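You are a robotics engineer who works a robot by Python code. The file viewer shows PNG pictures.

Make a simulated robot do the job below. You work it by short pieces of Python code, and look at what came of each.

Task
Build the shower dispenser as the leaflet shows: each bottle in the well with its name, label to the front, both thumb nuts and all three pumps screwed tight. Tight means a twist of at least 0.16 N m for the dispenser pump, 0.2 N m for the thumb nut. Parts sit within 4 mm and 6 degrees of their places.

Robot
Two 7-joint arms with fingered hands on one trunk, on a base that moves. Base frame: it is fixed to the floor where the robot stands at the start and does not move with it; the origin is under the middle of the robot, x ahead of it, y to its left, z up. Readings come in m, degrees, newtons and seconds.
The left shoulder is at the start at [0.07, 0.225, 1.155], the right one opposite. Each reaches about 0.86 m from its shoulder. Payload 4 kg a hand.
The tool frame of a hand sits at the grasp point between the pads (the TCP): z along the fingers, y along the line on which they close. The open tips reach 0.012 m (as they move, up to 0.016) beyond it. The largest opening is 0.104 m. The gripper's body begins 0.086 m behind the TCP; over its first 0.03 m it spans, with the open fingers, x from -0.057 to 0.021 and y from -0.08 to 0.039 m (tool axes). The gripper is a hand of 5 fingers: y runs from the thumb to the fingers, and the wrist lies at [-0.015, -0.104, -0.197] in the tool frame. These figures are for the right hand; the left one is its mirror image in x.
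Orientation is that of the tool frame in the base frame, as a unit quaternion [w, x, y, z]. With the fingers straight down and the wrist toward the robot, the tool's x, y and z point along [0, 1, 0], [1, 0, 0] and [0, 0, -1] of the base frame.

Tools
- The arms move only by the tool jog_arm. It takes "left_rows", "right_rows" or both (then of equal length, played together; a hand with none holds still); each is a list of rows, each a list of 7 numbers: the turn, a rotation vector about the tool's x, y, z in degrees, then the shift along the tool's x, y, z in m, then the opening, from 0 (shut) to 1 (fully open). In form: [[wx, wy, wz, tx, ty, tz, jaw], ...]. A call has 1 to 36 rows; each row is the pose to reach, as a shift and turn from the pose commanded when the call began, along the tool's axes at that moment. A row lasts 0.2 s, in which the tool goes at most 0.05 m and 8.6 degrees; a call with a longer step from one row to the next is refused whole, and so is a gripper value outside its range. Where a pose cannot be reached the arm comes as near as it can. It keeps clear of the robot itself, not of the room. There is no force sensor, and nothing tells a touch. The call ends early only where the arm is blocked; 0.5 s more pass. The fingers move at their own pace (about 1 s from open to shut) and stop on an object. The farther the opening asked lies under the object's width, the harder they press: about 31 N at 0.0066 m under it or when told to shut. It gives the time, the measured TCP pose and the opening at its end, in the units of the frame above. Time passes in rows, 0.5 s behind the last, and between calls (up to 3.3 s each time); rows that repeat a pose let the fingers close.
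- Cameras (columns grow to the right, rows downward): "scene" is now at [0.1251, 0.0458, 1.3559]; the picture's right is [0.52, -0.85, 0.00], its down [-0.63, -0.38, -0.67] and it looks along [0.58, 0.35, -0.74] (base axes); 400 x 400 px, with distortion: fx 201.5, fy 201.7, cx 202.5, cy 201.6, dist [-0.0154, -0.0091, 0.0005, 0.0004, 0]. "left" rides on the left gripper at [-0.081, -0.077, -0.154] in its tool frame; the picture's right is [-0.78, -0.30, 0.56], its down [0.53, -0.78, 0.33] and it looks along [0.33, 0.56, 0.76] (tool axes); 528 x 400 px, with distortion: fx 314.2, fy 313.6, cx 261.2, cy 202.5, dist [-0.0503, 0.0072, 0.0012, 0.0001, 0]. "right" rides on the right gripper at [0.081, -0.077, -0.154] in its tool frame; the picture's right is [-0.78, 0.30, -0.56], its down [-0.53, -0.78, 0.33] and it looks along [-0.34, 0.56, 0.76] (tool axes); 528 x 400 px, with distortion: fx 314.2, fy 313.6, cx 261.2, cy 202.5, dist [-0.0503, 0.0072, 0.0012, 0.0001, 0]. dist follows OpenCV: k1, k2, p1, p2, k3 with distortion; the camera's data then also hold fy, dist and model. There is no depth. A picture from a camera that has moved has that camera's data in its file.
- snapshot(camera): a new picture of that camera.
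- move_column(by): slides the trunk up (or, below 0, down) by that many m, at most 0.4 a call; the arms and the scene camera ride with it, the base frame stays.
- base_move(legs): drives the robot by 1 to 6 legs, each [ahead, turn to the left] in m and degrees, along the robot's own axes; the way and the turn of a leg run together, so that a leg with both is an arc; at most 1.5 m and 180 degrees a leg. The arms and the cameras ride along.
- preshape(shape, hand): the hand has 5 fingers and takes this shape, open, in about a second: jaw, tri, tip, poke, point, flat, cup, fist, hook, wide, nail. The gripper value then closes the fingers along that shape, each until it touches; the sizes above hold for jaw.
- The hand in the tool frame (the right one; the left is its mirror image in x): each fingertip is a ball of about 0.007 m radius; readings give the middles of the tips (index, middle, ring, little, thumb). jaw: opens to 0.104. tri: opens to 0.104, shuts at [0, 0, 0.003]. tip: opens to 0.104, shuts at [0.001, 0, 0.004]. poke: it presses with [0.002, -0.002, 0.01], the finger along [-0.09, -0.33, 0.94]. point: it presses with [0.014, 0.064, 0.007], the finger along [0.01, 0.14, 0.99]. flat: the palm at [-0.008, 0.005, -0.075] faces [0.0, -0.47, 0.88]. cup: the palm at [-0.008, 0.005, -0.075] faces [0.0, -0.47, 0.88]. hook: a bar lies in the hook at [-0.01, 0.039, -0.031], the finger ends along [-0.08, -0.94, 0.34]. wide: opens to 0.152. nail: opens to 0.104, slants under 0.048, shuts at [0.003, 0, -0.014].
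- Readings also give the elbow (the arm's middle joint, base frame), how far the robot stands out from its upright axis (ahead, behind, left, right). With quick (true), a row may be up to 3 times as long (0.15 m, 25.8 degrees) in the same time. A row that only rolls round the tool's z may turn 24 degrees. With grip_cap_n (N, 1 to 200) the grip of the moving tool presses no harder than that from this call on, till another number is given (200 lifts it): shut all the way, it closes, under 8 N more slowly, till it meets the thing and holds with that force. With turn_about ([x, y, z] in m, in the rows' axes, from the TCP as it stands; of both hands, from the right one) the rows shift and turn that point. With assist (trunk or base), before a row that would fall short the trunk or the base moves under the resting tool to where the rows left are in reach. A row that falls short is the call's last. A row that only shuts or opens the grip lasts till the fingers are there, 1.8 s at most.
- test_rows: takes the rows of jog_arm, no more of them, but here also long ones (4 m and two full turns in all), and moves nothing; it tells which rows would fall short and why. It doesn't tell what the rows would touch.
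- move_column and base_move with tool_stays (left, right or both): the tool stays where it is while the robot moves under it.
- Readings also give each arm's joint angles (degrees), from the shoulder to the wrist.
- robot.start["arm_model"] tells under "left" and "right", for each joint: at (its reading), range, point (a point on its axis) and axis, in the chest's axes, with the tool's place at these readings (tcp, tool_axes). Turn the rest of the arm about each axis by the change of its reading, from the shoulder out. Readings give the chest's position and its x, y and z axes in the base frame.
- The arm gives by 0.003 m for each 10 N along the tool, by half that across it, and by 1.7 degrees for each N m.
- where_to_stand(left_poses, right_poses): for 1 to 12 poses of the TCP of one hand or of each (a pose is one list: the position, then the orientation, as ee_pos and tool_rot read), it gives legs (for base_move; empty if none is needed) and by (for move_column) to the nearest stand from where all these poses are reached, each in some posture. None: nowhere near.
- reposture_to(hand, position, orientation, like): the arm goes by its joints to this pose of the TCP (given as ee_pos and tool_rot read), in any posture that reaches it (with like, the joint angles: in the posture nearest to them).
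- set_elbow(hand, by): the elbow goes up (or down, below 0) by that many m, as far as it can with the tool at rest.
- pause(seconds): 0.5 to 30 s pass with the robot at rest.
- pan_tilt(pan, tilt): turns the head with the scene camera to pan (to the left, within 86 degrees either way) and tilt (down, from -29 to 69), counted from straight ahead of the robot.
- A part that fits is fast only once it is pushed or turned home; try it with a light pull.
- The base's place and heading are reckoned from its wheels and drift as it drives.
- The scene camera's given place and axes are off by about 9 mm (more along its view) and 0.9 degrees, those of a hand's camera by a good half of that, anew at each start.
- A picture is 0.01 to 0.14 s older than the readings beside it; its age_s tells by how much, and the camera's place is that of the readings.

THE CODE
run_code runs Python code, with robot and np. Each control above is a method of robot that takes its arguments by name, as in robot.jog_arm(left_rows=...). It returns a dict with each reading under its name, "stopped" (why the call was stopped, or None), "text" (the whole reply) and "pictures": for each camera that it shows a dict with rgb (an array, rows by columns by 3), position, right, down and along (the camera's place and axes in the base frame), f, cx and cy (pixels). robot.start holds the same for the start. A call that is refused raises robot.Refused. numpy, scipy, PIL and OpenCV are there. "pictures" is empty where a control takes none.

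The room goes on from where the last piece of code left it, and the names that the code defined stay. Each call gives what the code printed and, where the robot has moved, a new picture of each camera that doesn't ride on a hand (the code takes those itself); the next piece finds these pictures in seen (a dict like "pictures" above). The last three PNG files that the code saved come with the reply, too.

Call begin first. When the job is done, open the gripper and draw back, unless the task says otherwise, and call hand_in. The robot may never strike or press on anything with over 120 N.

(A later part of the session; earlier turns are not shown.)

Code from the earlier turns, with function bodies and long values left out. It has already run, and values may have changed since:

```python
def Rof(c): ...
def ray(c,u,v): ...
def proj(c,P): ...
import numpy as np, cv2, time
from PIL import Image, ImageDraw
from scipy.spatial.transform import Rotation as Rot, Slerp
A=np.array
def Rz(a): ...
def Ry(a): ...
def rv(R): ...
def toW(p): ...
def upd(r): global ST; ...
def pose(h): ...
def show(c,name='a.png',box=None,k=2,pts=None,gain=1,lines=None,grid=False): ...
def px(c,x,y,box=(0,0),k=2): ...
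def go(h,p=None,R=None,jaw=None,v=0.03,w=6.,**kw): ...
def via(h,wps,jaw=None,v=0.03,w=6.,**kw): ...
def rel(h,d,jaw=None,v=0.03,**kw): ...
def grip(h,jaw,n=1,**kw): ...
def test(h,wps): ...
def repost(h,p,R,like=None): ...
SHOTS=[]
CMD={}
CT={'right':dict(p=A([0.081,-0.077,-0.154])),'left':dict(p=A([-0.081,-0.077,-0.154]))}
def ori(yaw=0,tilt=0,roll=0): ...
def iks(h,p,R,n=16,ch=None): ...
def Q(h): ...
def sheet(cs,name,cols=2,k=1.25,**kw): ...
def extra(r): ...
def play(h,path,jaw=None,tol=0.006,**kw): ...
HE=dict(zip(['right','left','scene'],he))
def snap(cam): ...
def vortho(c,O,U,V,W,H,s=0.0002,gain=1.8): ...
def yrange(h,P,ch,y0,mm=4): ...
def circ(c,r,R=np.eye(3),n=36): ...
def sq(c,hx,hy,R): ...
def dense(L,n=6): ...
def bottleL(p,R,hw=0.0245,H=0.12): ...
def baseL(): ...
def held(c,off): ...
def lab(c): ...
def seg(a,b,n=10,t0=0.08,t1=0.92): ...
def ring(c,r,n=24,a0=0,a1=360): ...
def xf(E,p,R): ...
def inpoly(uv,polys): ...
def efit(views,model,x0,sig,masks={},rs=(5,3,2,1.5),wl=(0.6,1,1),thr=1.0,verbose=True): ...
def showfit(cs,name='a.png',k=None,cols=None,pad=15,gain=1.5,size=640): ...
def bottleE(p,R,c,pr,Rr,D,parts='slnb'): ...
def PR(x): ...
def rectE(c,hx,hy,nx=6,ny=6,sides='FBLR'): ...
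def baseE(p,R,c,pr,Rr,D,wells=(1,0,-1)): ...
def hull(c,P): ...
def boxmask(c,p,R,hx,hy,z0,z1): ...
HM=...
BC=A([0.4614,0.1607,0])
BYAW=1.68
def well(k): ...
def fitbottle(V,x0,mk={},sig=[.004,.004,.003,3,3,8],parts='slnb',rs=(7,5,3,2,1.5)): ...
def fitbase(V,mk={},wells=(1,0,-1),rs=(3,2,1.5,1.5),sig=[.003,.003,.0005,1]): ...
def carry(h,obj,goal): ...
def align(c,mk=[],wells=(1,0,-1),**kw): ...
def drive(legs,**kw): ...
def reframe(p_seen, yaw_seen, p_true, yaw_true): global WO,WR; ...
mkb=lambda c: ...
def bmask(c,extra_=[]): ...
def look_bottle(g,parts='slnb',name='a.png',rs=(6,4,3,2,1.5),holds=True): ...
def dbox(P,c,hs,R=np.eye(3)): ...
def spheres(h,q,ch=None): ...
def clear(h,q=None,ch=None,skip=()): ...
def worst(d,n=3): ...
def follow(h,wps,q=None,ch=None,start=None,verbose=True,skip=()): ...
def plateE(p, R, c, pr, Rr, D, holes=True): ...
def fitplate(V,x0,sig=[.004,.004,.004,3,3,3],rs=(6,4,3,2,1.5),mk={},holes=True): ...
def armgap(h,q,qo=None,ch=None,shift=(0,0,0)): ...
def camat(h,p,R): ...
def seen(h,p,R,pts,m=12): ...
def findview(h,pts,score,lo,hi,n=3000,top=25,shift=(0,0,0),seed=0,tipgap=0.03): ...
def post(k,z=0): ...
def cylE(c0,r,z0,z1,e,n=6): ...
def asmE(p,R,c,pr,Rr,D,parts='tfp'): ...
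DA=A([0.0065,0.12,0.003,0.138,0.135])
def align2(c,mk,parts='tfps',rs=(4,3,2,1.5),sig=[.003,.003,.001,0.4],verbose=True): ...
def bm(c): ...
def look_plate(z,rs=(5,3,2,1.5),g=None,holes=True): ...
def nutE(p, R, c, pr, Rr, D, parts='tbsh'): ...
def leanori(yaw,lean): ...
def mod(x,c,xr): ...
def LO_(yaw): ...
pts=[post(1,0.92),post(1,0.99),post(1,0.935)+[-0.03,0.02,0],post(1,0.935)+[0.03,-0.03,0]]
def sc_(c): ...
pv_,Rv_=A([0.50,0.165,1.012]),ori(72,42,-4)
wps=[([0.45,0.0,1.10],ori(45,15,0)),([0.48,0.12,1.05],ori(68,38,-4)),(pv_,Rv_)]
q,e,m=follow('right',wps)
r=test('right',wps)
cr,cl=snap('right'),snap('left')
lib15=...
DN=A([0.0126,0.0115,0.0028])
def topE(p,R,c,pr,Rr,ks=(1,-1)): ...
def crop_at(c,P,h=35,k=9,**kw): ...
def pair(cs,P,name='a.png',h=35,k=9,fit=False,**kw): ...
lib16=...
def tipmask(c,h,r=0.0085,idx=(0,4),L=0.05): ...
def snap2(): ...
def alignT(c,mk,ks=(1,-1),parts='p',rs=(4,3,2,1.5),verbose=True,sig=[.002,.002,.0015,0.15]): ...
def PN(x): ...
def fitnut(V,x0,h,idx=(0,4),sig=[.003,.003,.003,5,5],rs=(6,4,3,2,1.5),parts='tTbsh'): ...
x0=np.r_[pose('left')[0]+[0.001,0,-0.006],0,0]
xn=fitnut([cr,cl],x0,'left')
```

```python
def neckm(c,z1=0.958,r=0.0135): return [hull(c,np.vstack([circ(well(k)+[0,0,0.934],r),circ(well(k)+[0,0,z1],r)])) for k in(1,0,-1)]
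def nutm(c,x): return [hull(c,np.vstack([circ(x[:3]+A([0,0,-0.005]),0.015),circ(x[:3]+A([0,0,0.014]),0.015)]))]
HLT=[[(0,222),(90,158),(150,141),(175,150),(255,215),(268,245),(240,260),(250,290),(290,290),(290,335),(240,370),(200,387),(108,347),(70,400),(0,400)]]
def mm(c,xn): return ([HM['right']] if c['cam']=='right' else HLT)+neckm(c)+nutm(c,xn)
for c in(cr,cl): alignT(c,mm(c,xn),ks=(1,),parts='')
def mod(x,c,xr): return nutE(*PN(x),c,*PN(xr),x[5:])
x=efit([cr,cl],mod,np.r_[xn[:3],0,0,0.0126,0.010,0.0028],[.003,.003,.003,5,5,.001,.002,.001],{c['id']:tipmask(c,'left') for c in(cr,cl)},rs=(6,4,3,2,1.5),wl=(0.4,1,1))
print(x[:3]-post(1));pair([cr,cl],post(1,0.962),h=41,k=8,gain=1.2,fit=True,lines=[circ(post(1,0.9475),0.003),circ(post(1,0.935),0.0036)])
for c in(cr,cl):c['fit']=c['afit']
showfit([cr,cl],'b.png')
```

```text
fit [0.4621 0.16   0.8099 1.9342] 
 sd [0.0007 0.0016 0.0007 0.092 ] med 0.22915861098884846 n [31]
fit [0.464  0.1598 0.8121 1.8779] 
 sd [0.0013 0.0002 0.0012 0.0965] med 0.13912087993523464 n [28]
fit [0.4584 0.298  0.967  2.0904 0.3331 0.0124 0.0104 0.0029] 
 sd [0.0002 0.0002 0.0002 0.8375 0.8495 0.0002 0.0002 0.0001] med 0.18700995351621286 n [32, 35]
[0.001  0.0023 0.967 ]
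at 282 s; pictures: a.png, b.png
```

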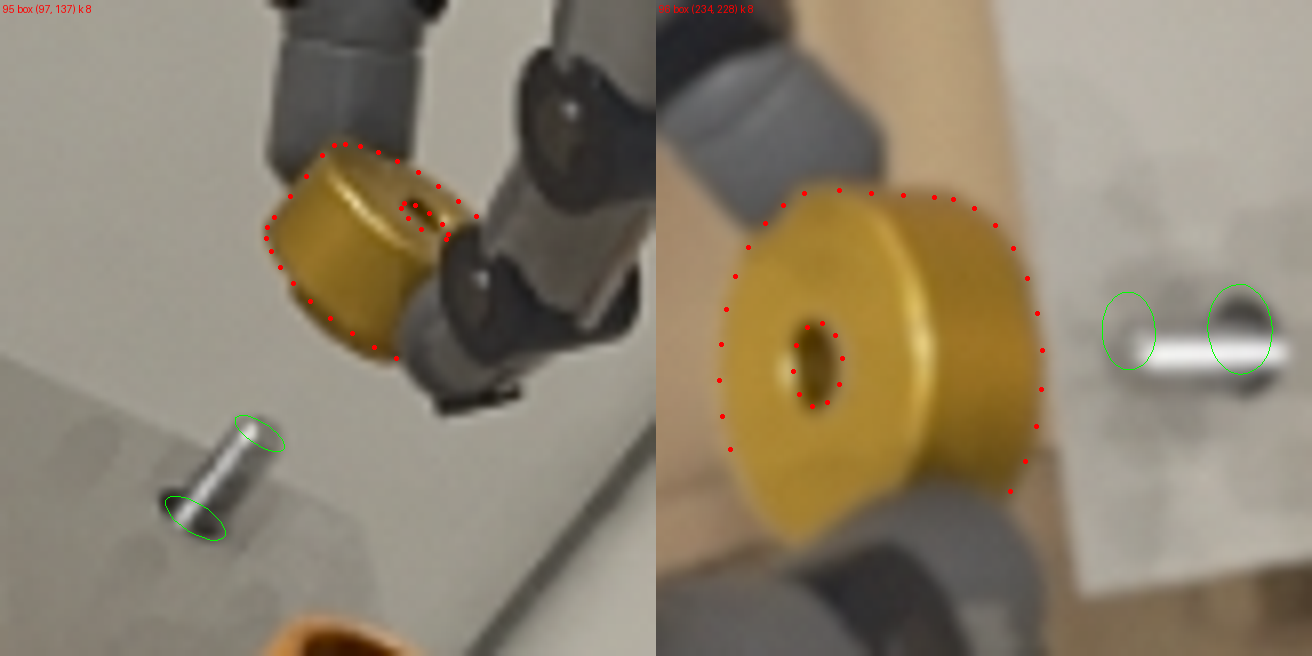

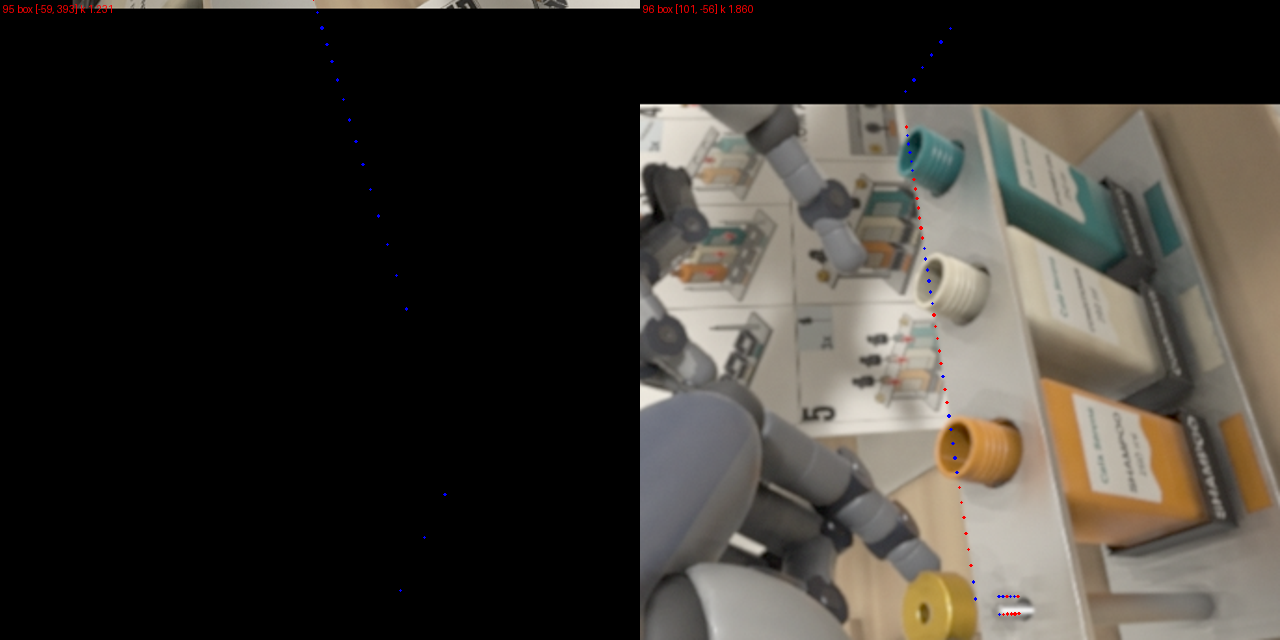

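```python
DN=A([0.0125,0.0102,0.0029])
def pin(c,P,u,v):
    o,d=ray(c,u,v);P=A(P);e=(P-o)-d*((P-o)@d);c['position']=o+e;return e
def bm2(c): return [boxmask(c,well(k)+[0,0,0.81],Rz(BYAW),0.03,0.03,0.0,0.12) for k in (1,0,-1)]+[boxmask(c,BC+[0,0,0.935],Rz(BYAW),0.026,0.155,-0.006,0.002)]
align2(cl,HLT+bm2(cl),'tfp')
def fitnut(V,x0,h,idx=(0,4),sig=[.003,.003,.003,5,5],rs=(5,3,2,1.5),parts='tbsh',mk={}):
    def mod(x,c,xr): return nutE(*PN(x),c,*PN(xr),DN,parts)
    return efit(V,mod,x0,sig,{c['id']:tipmask(c,h,idx=idx)+mk.get(c['id'],[]) for c in V},rs=rs,wl=(0.4,1,1))
xn=fitnut([cr,cl],x[:5],'left');print(xn[:3]-post(1));pair([cr,cl],post(1,0.962),h=41,k=8,gain=1.2,fit=True,lines=[circ(post(1,0.9475),0.003),circ(post(1,0.935),0.0036)])
```

```text
fit [0.4628 0.1627 0.8093 1.6526] 
 sd [0.0002 0.0001 0.0003 0.0622] med 0.11018489235257792 n [60]
fit [0.4578 0.2959 0.9678 2.4788 0.0685] 
 sd [0.0001 0.0001 0.0001 0.7462 0.6566] med 0.1689856330778997 n [32, 37]
[0.0004 0.0003 0.9678]
at 282 s; pictures: a.png
```

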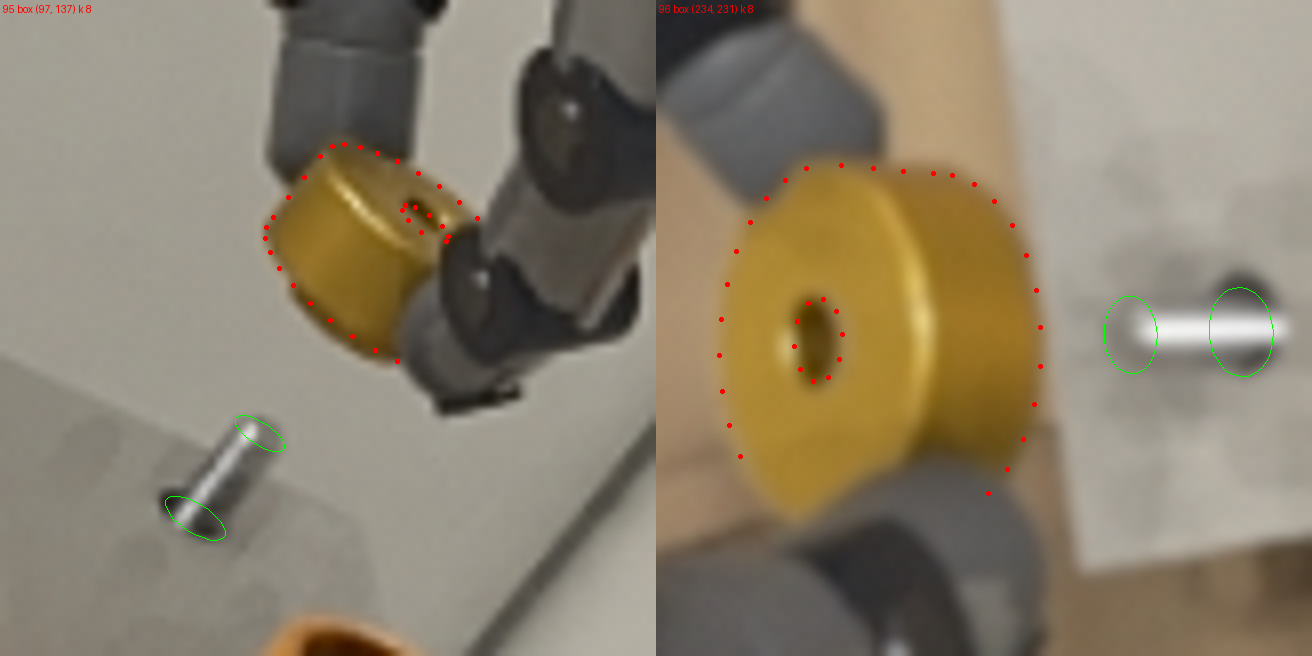

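```python
def look_nut(k,z,h='left',idx=(0,4),name='a.png',fit=True,hl=None):
    cr,cl=snap2();g=np.r_[post(k,z),0,0]
    ms={}
    for c in(cr,cl):
        own=[HM['right']] if c['cam']=='right' else HLT
        if c['cam']!=h: alignT(c,own+neckm(c)+nutm(c,g)+tipmask(c,h,idx=idx),ks=(k,),parts='',verbose=False)
        else: align2(c,own+bm2(c),'tfp',verbose=False)
    xn=fitnut([cr,cl],g,h,idx);print('nut-post mm',(xn[:3]-post(k))*1000,'tilt',xn[3:],'tcp-cmd',(pose(h)[0]-CMD[h][0])*1000,'w',ST[h+'_width'])
    pair([cr,cl],post(k,0.952),name,h=41,k=8,gain=1.2,fit=fit,lines=[circ(post(k,0.9475),0.003),circ(post(k,0.935),0.0036)]);return xn
go('left',*carry('left',PN(np.r_[xn[:3],2.0,0]),(post(1,0.956),np.eye(3))),v=0.004)
xn=look_nut(1,0.956)
```

```text
fit [ 0.4604  0.2944  0.957  -2.0998  1.3116] 
 sd [0.0002 0.0001 0.0002 0.9505 0.6755] med 0.1679307091527878 n [14, 36]
nut-post mm [  2.9886  -1.2121 957.0169] tilt [-2.0998  1.3116] tcp-cmd [ 1.3754 -1.1826 -2.1381] w 0.0219
at 284 s; pictures: scene, a.png
```

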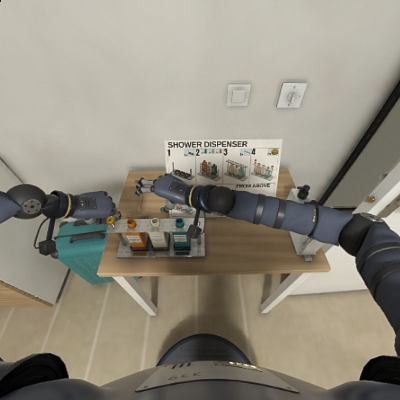

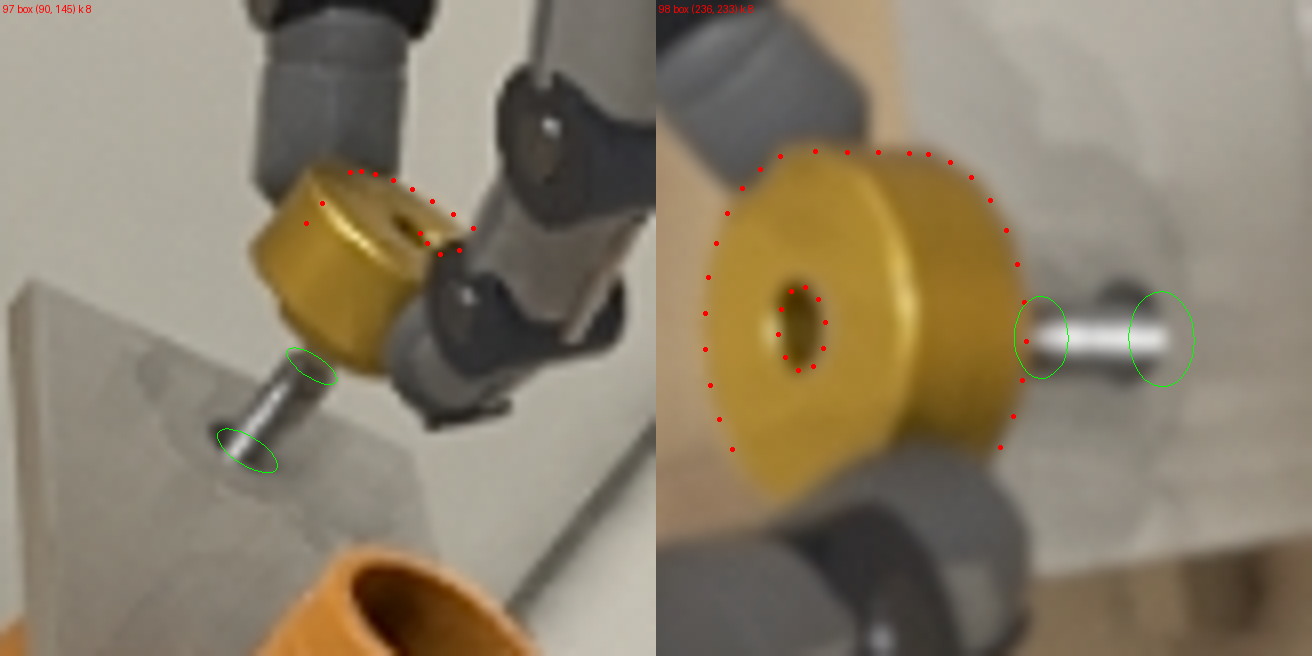

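```python
def refit(k,z,pr,pl,h='left',idx=(0,4),zz=0.935,tilt=(0,0)):
    cr,cl=SHOTS[-2:]
    print(pin(cr,post(k,zz),*px(cr,*pr,8)[1:])*1000,pin(cl,post(k,zz),*px(cl,*pl,8)[1:])*1000)
    xn=fitnut([cr,cl],np.r_[post(k,z),tilt],h,idx,rs=(6,4,3,2,1.5));print('nut-post mm',(xn[:3]-post(k))*1000,'tilt',xn[3:])
    pair([cr,cl],post(k,0.952),'a.png',h=41,k=8,gain=1.2,fit=True,lines=[circ(post(k,0.9475),0.003),circ(post(k,0.935),0.0036),[post(k,0.935),post(k,0.975)]]);return xn
xn=refit(1,0.955,(246,448,(90,145)),(1130-656,336,(236,233)))
```

```text
[ 0.2754 -0.1746 -0.1371] [-1.6192  0.4464 -1.7392]
fit [0.4583 0.2953 0.9557 0.8921 1.0962] 
 sd [0.0002 0.0001 0.0001 0.7618 0.6689] med 0.23667203901186146 n [32, 36]
nut-post mm [  0.8197  -0.321  955.6529] tilt [0.8921 1.0962]
at 284 s; pictures: a.png
```

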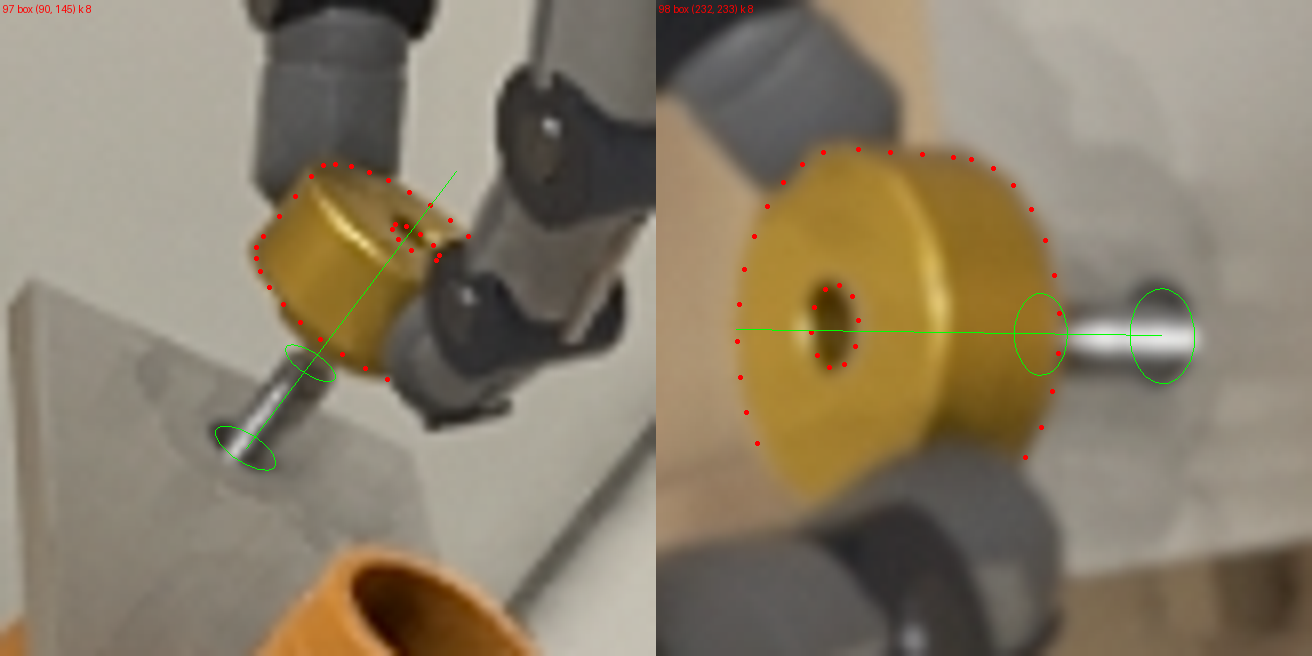

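```python
rel('left',[-0.0005,0.0003,-0.001],v=0.002)
rel('left',[0,0,-0.005],v=0.001)
print((pose('left')[0]-CMD['left'][0])*1000,ST['left_width'])
cr,cl=snap2();print(pair([cr,cl],post(1,0.952),h=41,k=8,gain=1.2))
```

```text
[ 0.5991 -0.1594  0.3619] 0.0225
[(91, 144), (227, 232)]
at 285 s; pictures: scene, a.png
```

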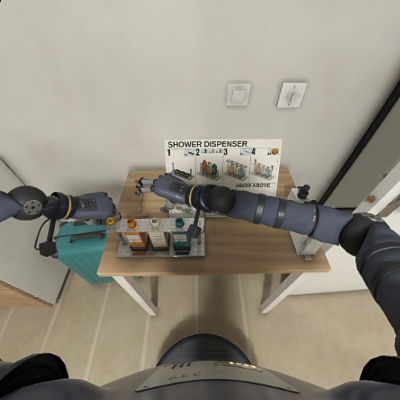

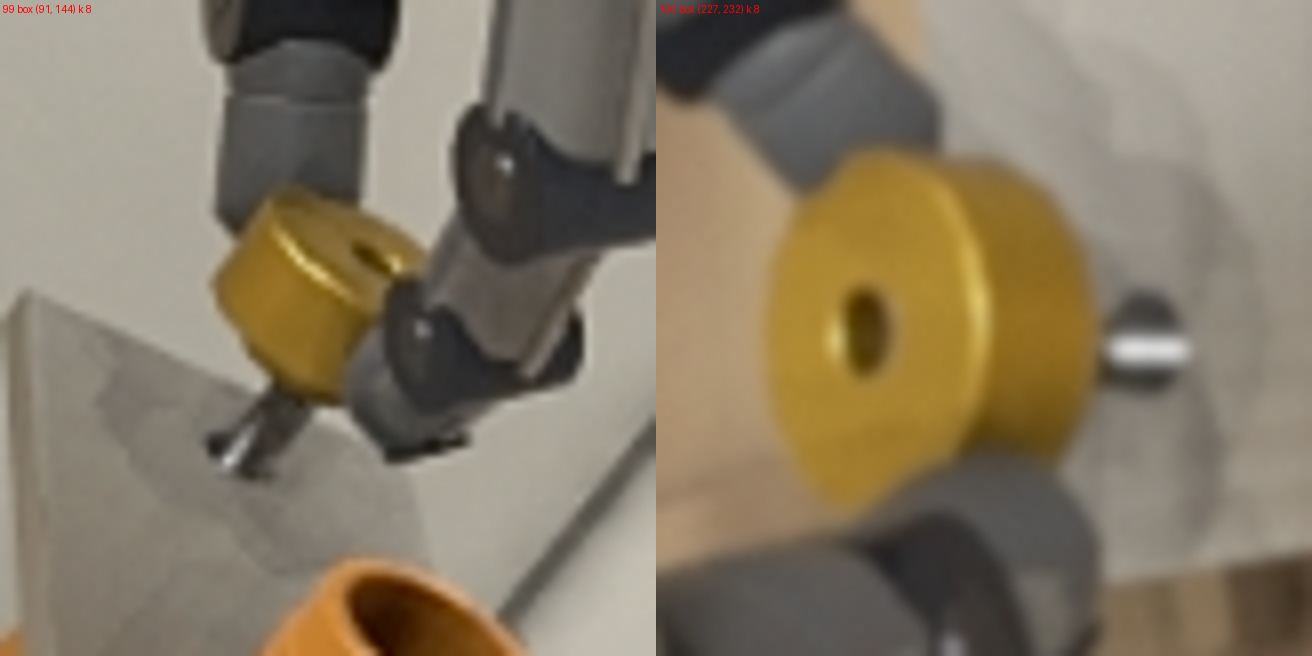

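```python
xn=refit(1,0.952,(240,455,(91,144)),(1146-656,345,(227,232)))
```

```text
[0.25   0.1368 0.4624] [-0.916  -0.4552 -0.9089]
fit [ 0.4569  0.2955  0.9521  1.4154 -2.2575] 
 sd [0.0001 0.0001 0.0001 0.7506 0.6755] med 0.2108838119063021 n [32, 37]
nut-post mm [ -0.4983  -0.1898 952.0704] tilt [ 1.4154 -2.2575]
at 285 s; pictures: a.png
```

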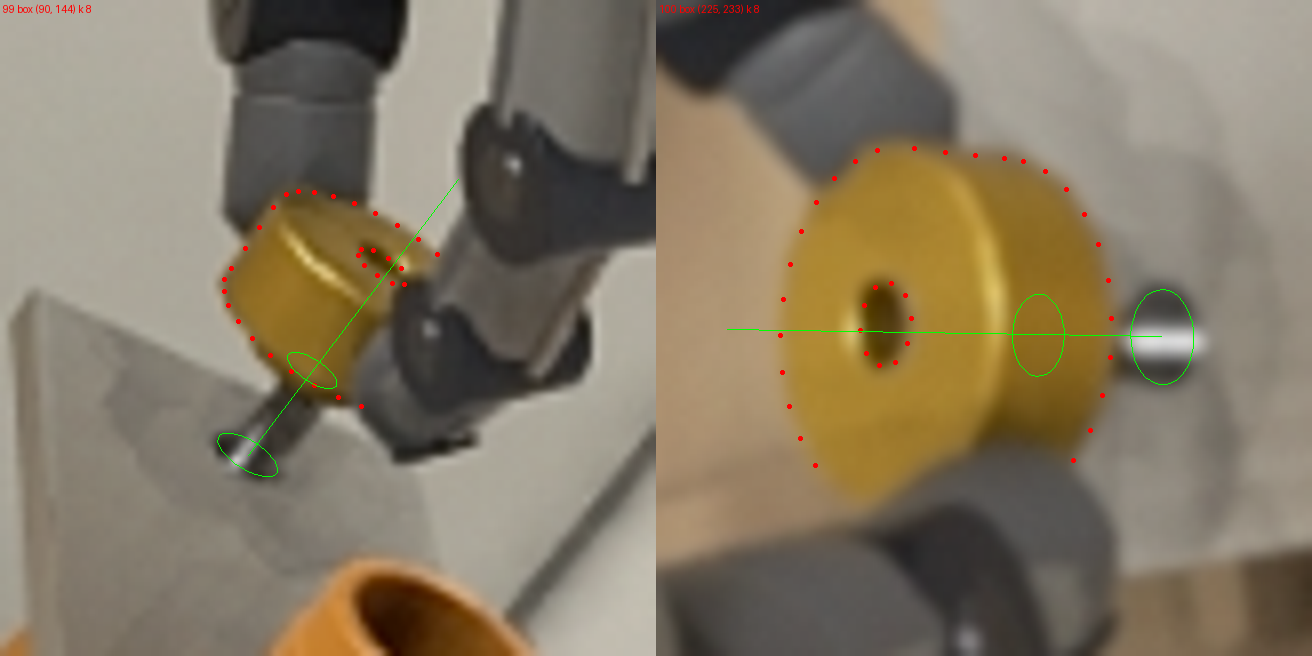

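```python
lib17='''
def tcp_true(c):
    h=c['cam'];Rt=Rof(c)@(CT[h]['R']@Rot.from_rotvec(HE[h][3:]).as_matrix()).T
    return c['position']-Rt@(CT[h]['p']+CT[h]['R']@HE[h][:3])
def arc(h,axis,deg,dz=0,step=6.,start=None):
    p0,R0=CMD[h] if start is None else start;n=int(np.ceil(abs(deg)/step));a=A(axis)*[1,1,0]
    return [(a+Rz(deg*i/n)@(p0-a)+[0,0,dz*i/n],Rz(deg*i/n)@R0) for i in range(1,n+1)]
def err(h):
    p,R=pose(h);return (p-CMD[h][0])*1000,rv(R@CMD[h][1].T)
'''
exec(lib17)
AX=CMD['left'][0]+post(1)-tcp_true(SHOTS[-1])*[1,1,0];print(AX,CMD['left'][0])
path=arc('left',AX,-80,-0.0003)
q=Q('left');st=CMD['left']
for w in path[3::5]+path[-1:]:
    q,e,m=follow('left',[w],q,None,st,skip=('disp',));st=w;print('    ',armgap('left',q))
r=test('left',path)
```

```text
[0.4581 0.2983 0.9622] [0.4566 0.2961 0.9622]
   [ -60  110   33  107  139  -34 -102] err 0.0 m 6 el [0.17 0.53 1.31] [('palm-table', 0.196), ('palm-leaf', 0.205), ('palm-strut', 0.21)]
     (0.06963916120145011, 'palm/palm')
   [ -65  120   35   94  153  -56 -133] err 0.005 m 1 el [0.22 0.51 1.32] [('palm-table', 0.196), ('palm-leaf', 0.215), ('palm-strut', 0.22)]
     (0.07135880666044209, 'palm/palm')
   [ -65  133   31   82  157  -74 -158] err 0.029 m 1 el [0.27 0.46 1.34] [('palm-table', 0.205), ('palm-leaf', 0.217), ('palm-strut', 0.222)]
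     (0.07783751848642828, 'palm/palm')
   [ -65  133   31   82  157  -74 -158] err 0.029 m 1 el [0.27 0.46 1.34] [('palm-table', 0.216), ('palm-leaf', 0.217), ('palm-strut', 0.222)]
     (0.07798412381271606, 'palm/palm')
every row is in reach
left fingertips at the last pose, as now bent (base frame): [[0.397, 0.322, 0.957], [0.382, 0.34, 1.019], [0.395, 0.344, 1.031], [0.404, 0.348, 1.039], [0.392, 0.356, 0.957]]
at 285 s; pictures: scene
```

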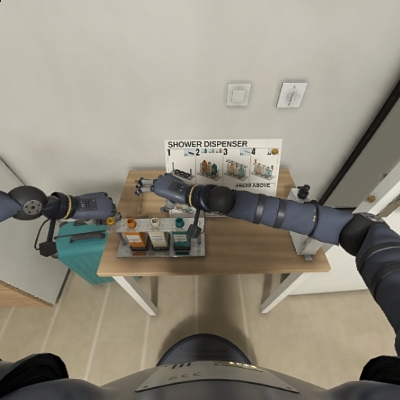

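```python
cs=[]
for i in range(4):
    play('left',arc('left',AX,-20,-0.0001,step=4));print(Q('left'),*err('left'),ST['left_width']);cs.append(snap('right'))
    if Q('left')[0]<-64.5 or Q('left')[1]>143:break
pair(cs,post(1,0.952),h=33,k=5,gain=1.2,lines=[circ(post(1,0.935),0.0036)])
cr,cl=snap2();print(pair([cr,cl],post(1,0.952),'b.png',h=41,k=8,gain=1.2))
```

```text
[-63.3 107.9  37.5 108.4 132.7 -33.  -94.7] [-0.2105 -1.7219  0.4619] [ 0.041   0.0214 -0.0646] 0.021
[ -66.5  114.2   38.4   99.   147.3  -47.8 -121.3] [-0.5678 -0.391  -0.2381] [-0.1999 -0.1139 -0.002 ] 0.021
[(91, 144), (228, 232)]
at 288 s; pictures: scene, a.png, b.png
```

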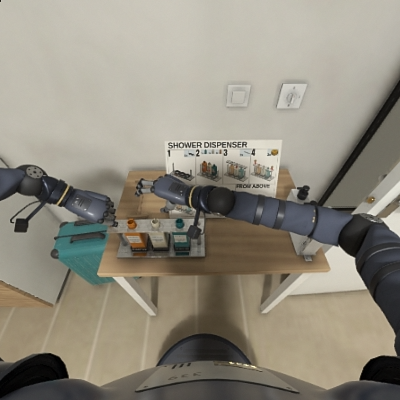

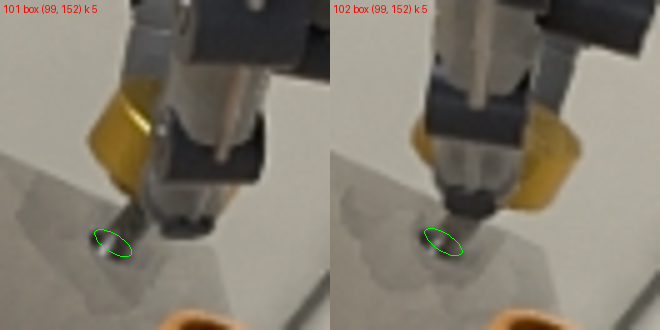

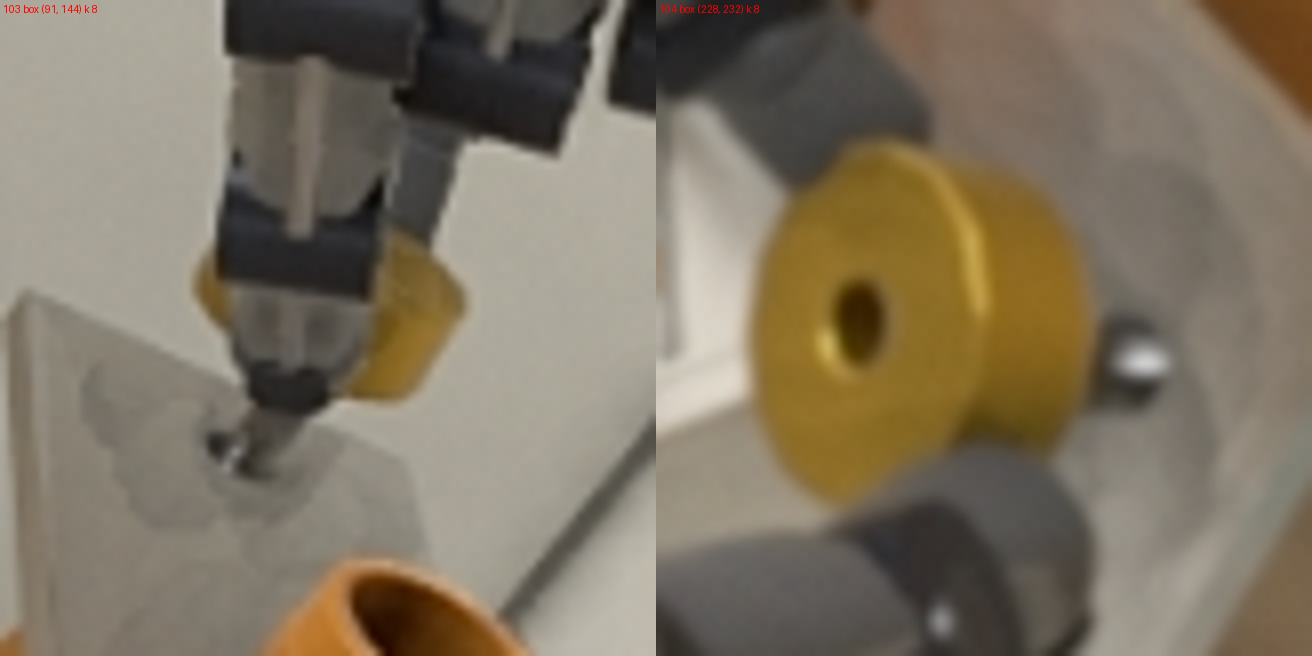

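```python
xn=refit(1,0.951,(240,455,(91,144)),(1133-656,360,(228,232)))
```

```text
[0.3341 0.1849 0.6219] [-1.9826  0.2431 -1.6472]
fit [ 0.4554  0.2955  0.9525 -0.438  -6.208 ] 
 sd [0.0002 0.0002 0.0001 0.9278 0.9859] med 0.306232986394794 n [18, 37]
nut-post mm [ -1.9956  -0.1575 952.4756] tilt [-0.438 -6.208]
at 288 s; pictures: a.png
```

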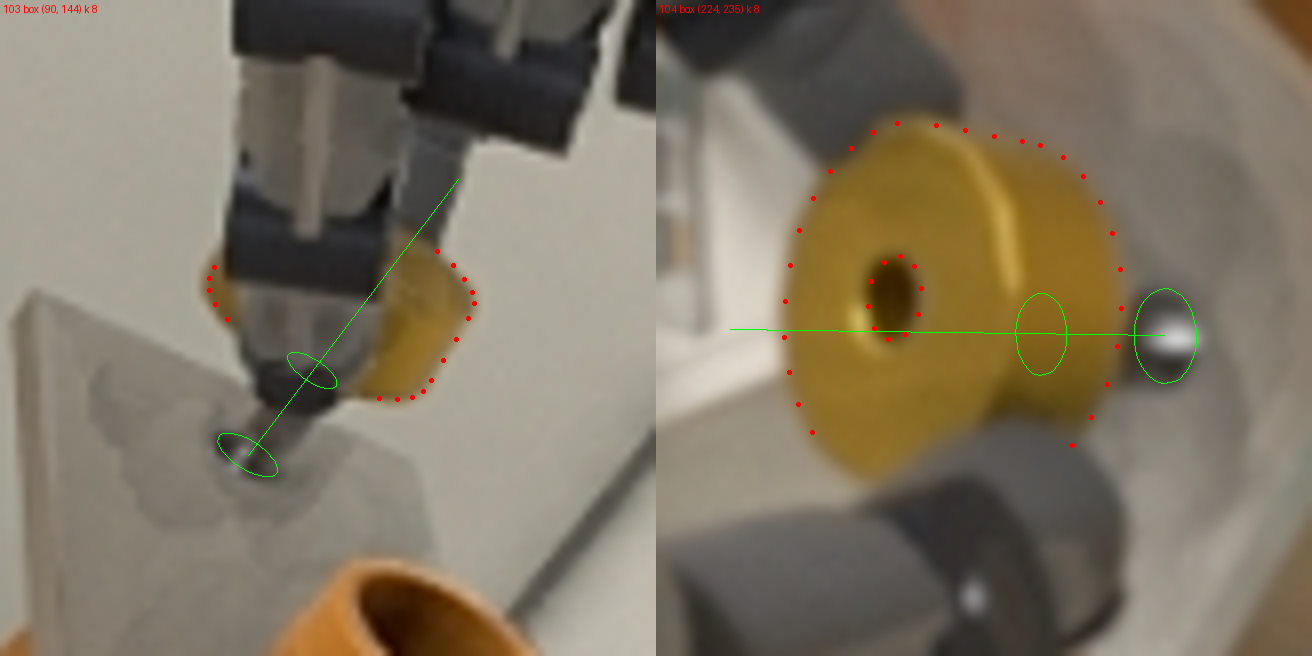

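```python
rel('left',[0,0,0.006],v=0.002);print(*err('left'),ST['left_width'])
cr,cl=snap2();print(pair([cr,cl],post(1,0.952),'a.png',h=41,k=8,gain=1.2))
```

```text
[-0.4441 -2.0627 -1.0381] [-0.1214 -0.0327  0.0049] 0.0208
[(91, 144), (233, 232)]
at 289 s; pictures: scene, a.png
```

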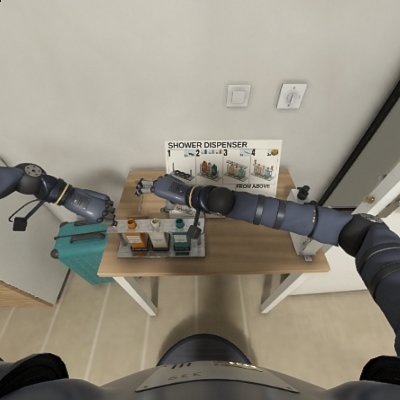

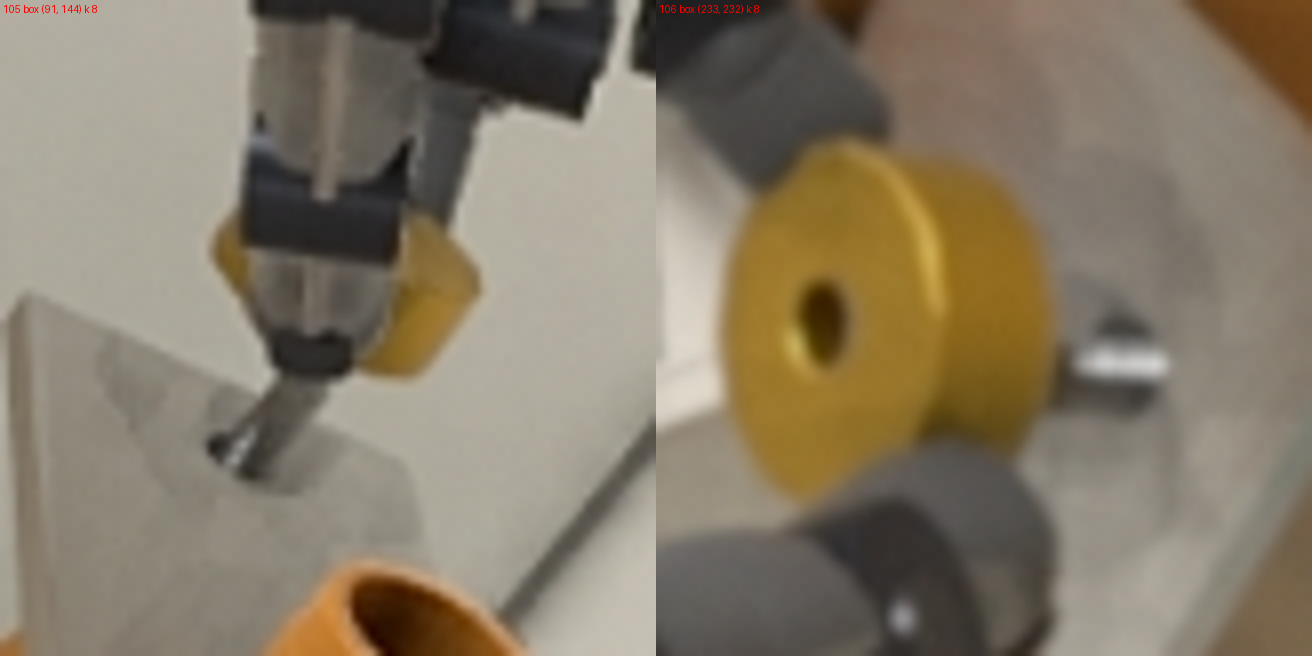

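```python
rel('left',[0,0,0.02],v=0.01)
via('right',[([0.48,0.12,1.05],ori(68,38,-4)),([0.45,0.0,1.10],ori(45,15,0)),([0.47,-0.32,1.16],ori(10,0,0))])
go('left',[0.45,0.30,1.05],LO_(-70));print(Q('left'),ST['left_width'])
SN=A([0.43,-0.14,0.812]);RS=LO_(-80)
for q,m,el in iks('left',SN,RS,14): print(q.round(),round(m),el.round(2),worst(clear('left',q)))
print()
for q,m,el in iks('left',[0.42,0.2,1.03],RS,14):
    print(q.round(),round(m),el.round(2),worst(clear('left',q)))
    if q[5]<0 and q[1]<90: follow('left',[([0.42,-0.05,1.03],RS),(SN+[0,0,0.13],RS),(SN,RS)],q,None,(A([0.42,0.2,1.03]),RS))
```

```text
[-22.9 114.5   6.  122.2 116.4 -23.5 -53.1] 0.0208
[ 52.   9. -93.  90.  27. -49.   9.] 32 [0.32 0.25 1.06] [('palm-table', 0.046), ('fore-disp', 0.049), ('wrist-disp', 0.059)]
[ 21.  -1. -54.  90.  16. -62. -30.] 22 [0.18 0.2  0.96] [('palm-table', 0.046), ('fore-disp', 0.055), ('wrist-disp', 0.059)]
[  73.    3. -118.   90. -153.   38. -142.] 11 [0.37 0.22 1.15] [('palm-table', 0.046), ('fore-disp', 0.051), ('wrist-disp', 0.059)]

[ 41.  68. -43. 131.  79. -60. -33.] 13 [0.15 0.53 1.17] [('palm-disp', 0.108), ('wrist-disp', 0.153), ('cam-disp', 0.209)]
   [ 62  22 -69 121  49 -77   2] err 0.0 m 12 el [0.33 0.33 1.12] [('palm-disp', 0.108), ('upper-disp', 0.123), ('fore-disp', 0.135)]
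   [ 58   9 -80 104  36 -67   5] err 0.0 m 26 el [0.34 0.26 1.09] [('palm-disp', 0.09), ('upper-disp', 0.096), ('fore-disp', 0.108)]
   [ 45   8 -84  90  25 -52   1] err 0.0 m 31 el [0.29 0.25 1.03] [('palm-table', 0.046), ('fore-disp', 0.05), ('wrist-disp', 0.059)]
[-40. 123.  22. 131.  92. -16. -27.] 13 [0.19 0.5  1.39] [('palm-disp', 0.108), ('wrist-disp', 0.153), ('cam-disp', 0.209)]
[ 80.  75. -87. 131. -97.  46. 150.] 13 [0.16 0.54 1.24] [('palm-disp', 0.108), ('wrist-disp', 0.153), ('cam-disp', 0.209)]
[  23.   53.  -18.  131. -107.   78.  143.] 13 [0.15 0.49 1.08] [('palm-disp', 0.108), ('wrist-disp', 0.153), ('cam-disp', 0.209)]
[-34. 137.   9. 131. -37.   2. 108.] 10 [0.21 0.45 1.45] [('palm-disp', 0.108), ('wrist-disp', 0.153), ('cam-disp', 0.209)]
[-34. 138.   8. 131.  16.   2.  55.] 9 [0.21 0.44 1.45] [('palm-disp', 0.108), ('wrist-disp', 0.153), ('cam-disp', 0.209)]
at 296 s; pictures: scene
```

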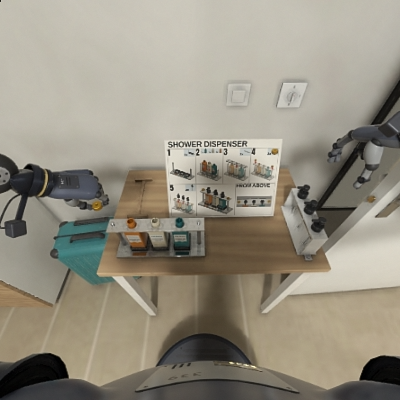

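```python
go('left',[0.43,0.33,1.10],RS)
r=repost('left',[0.43,0.28,1.10],RS,like=[41,68,-35,125,90,-65,-40]);print(extra(r),Q('left'),ST['left_width'])
wps=[([0.42,0.2,1.05],RS),([0.42,-0.05,1.03],RS),(SN+[0,0,0.13],RS),(SN+[0,0,0.03],RS)]
r=test('left',wps+[(SN,RS)]);assert 'every row' in r['text'] and Q('left')[1]<90
for w in wps: go('left',*w);print(Q('left'),toW(ST['left_elbow']),worst(clear('left'),2))
cr,cl=snap2();p,R=pose('left')
xn=fitnut([cl],np.r_[p+[0,0,-0.01],0,0],'left',sig=[.002,.002,.002,6,6]);print(xn[:3]-p);showfit([cl],pad=20)
```

```text
[ 38.1  78.6 -26.6 123.4 100.4 -65.6 -48.2] 0.0206
every row is in reach
left fingertips at the last pose, as now bent (base frame): [[0.808, 0.15, 0.805], [0.788, 0.141, 0.868], [0.789, 0.154, 0.88], [0.789, 0.164, 0.888], [0.775, 0.156, 0.806]]
[ 38.4  66.  -35.2 131.8  79.6 -65.8 -32. ] [0.1578 0.5196 1.1575] [('palm-disp', 0.126), ('wrist-disp', 0.172)]
[ 52.7  18.1 -60.6 121.7  44.1 -84.3  -3.9] [0.3167 0.3138 1.0745] [('upper-disp', 0.099), ('fore-disp', 0.111)]
[ 47.4   6.3 -70.4 103.5  31.1 -72.9  -4.6] [0.3048 0.2419 1.0415] [('upper-disp', 0.089), ('palm-disp', 0.094)]
[ 39.8   7.3 -75.   93.3  24.5 -58.9  -7.2] [0.2707 0.2468 1.0089] [('fore-disp', 0.064), ('wrist-disp', 0.068)]
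fit [ 0.4324 -0.1383  0.8289  3.7479 -2.6617] 
 sd [0.001  0.0004 0.0008 1.2873 1.0082] med 0.12988335707803073 n [34]
[ 0.0008  0.0009 -0.0088]
at 306 s; pictures: scene, a.png
```

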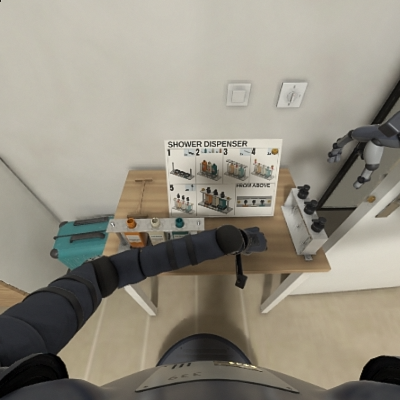

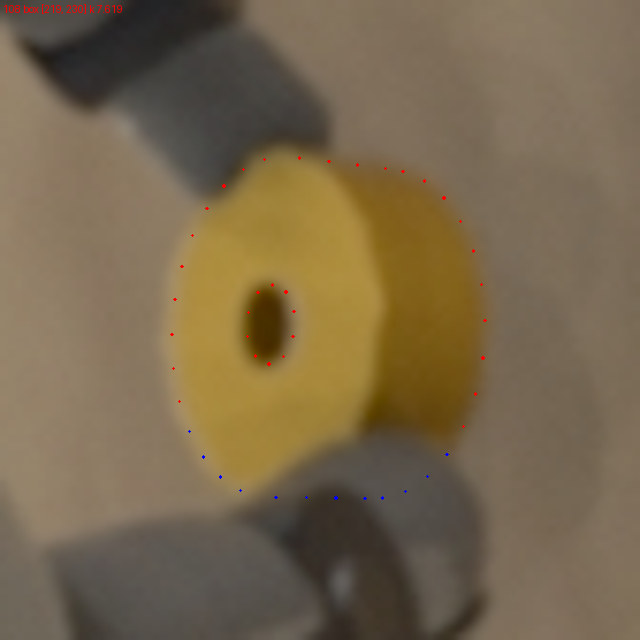

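```python
print(err('left')[0]);rel('left',[0,0,-0.0245],v=0.004);print(err('left')[0],pose('left')[0])
grip('left',0.45);rel('left',[0,0,0.04],v=0.01);cl=snap('left')
def mod(x,c,xr): return nutE(*PN(x),c,*PN(xr),DN)
xs=efit([cl],mod,[0.4324,-0.138,0.8045,0,0],[.003,.003,.001,.1,.1],rs=(6,4,2,1.5));showfit([cl],pad=20)
for w in [(SN+[0,0,0.15],RS),([0.42,-0.05,1.03],RS),([0.42,0.2,1.06],RS),([0.42,0.42,1.10],ori(-60))]: go('left',*w)
print(Q('left'))
```

```text
[ 1.5729  0.8091 -4.3   ]
[-0.5658 -0.037  -1.8   ] [ 0.4294 -0.14    0.8157]
fit [ 0.431  -0.1407  0.8062 -0.005  -0.0136] 
 sd [0.0006 0.0002 0.0006 0.0997 0.0997] med 0.3014846305148329 n [46]
[ 30.2  91.9 -25.  101.2 121.6 -71.  -53.6]
at 318 s; pictures: scene, a.png
```

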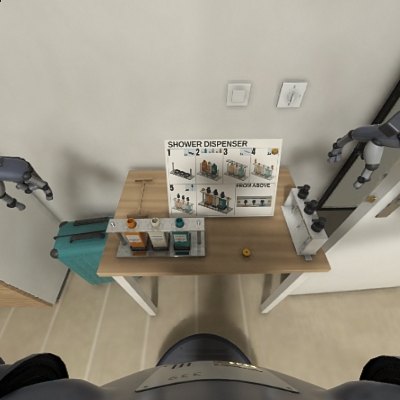

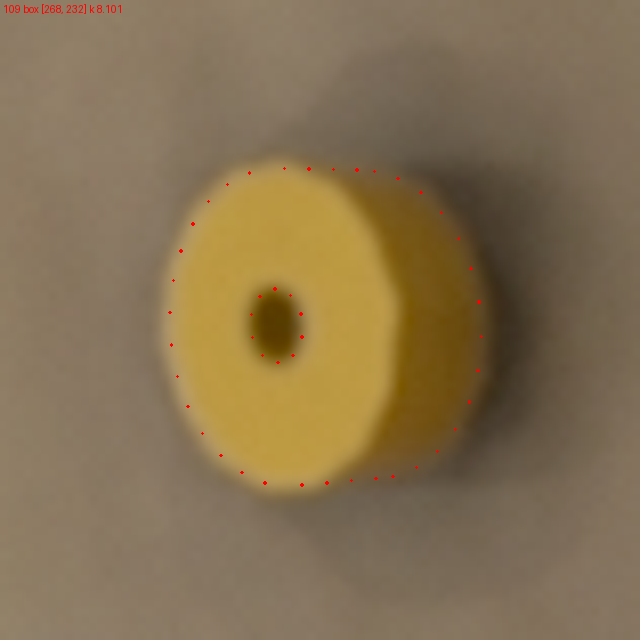

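```python
NS=A([0.431,-0.141,0]);YN=40
wps=[([0.44,-0.16,1.05],ori(20)),(NS+[0,0,0.92],ori(10))]
follow('right',wps+[(NS+[0,0,0.86],ori(YN)),(NS+[0,0,0.8145],ori(YN))])
via('right',wps,jaw=0.45);V=[snap('right')]
go('right',NS+[0,0,0.90],ori(-50));V.append(snap('right'))
go('right',NS+[0,0,0.85],ori(YN));V.append(snap('right'));print(Q('right'),*err('right'))
def mod(x,c,xr): return nutE(*PN(np.r_[x[:3],0,0]),c,*PN(np.r_[xr[:3],0,0]),x[3:])
xs=efit(V,mod,[0.431,-0.141,0.805,0.0128,0.0102,0.003],[.003,.003,.002,.001,.001,.001],rs=(6,4,2,1.5),wl=(0.4,1,1));showfit(V,cols=3,size=440,pad=8)
```

```text
[  76   59  -77  133 -124   73 -124] err 0.0 m 11 el [ 0.24 -0.5   1.22] [('palm-pumps', 0.165), ('palm-door', 0.168), ('wrist-door', 0.172)]
   [  64   52  -92  129 -153   72 -103] err 0.0 m 11 el [ 0.25 -0.47  1.16] [('palm-disp', 0.116), ('palm-rack', 0.125), ('palm-pumps', 0.126)]
   [  63   55  -97  118 -145   41 -137] err 0.0 m 12 el [ 0.24 -0.48  1.16] [('palm-rack', 0.097), ('palm-disp', 0.097), ('palm-table', 0.1)]
   [  55   53  -96  112 -150   38 -137] err 0.0 m 14 el [ 0.23 -0.48  1.13] [('palm-table', 0.055), ('palm-rack', 0.089), ('fore-pumps', 0.092)]
[  79.1   51.1 -119.1  117.1 -152.8   34.8 -119.5] [-0.2466  1.1622  0.1   ] [0.0984 0.0587 0.1145]
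fit [ 0.4308 -0.1399  0.8043  0.0126  0.0107  0.0031] 
 sd [0.0001 0.0001 0.0003 0.0001 0.0004 0.0001] med 0.2944181720159847 n [46, 46, 46]
at 327 s; pictures: scene, a.png
```

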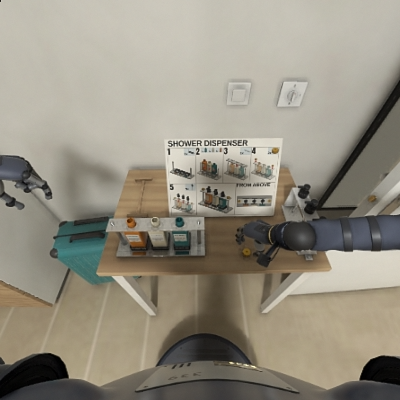

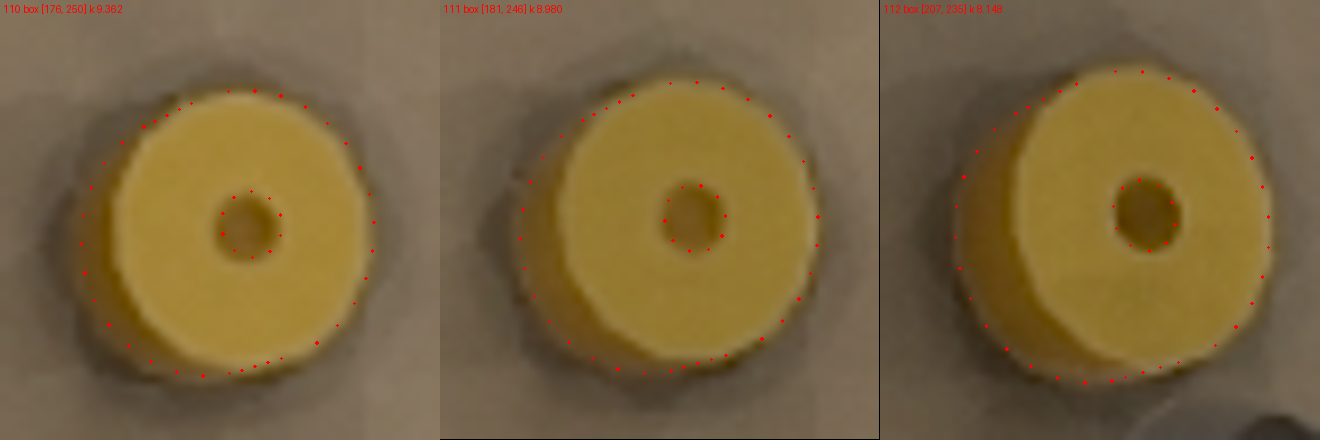

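```python
DN=A([0.0127,0.0105,0.0031])
R=ori(YN);P=A([xs[0],xs[1],0.8143])-R@[0,0.001,0]-[0,0.0005,0]
go('right',P+[0,0,0.02],R,v=0.01);go('right',P,R,v=0.005);print(*err('right'))
c0=snap('right');w=grip('right',0.0,grip_cap_n=12);print(w,ST['right_fingertips']);c1=snap('right')
rel('right',[0,0,0.03],v=0.008);print(ST['right_width']);c2=snap('right');c2['tips']={'right':ST['right_fingertips']}
sheet([c0,c1,c2],'a.png',cols=3,k=3.3,box=(190,190,320,350),gain=1.3)
p,R=pose('right');xn=fitnut([c2],np.r_[p+[0,0,-0.01],0,0],'right',idx=(0,1,4),sig=[.002,.002,.001,4,4]);print(R.T@(xn[:3]-tcp_true(c2)));showfit([c2],'b.png',pad=20)
```

```text
[0.0865 0.4242 0.2   ] [0.0398 0.1571 0.0014]
0.0178 [[0.0099, 0.0126, 0.0037], [-0.0087, 0.0146, 0.0037], [-0.0243, -0.0071, -0.0608], [-0.0356, -0.0079, -0.0661], [0.0013, -0.0179, 0.0017]]
0.0169
fit [ 0.4292 -0.1392  0.8336 -0.5207 -0.0383] 
 sd [0.0006 0.0002 0.0007 1.3187 1.2825] med 0.12682781584181885 n [34]
[-0.0019 -0.0001  0.0097]
at 332 s; pictures: scene, a.png, b.png
```

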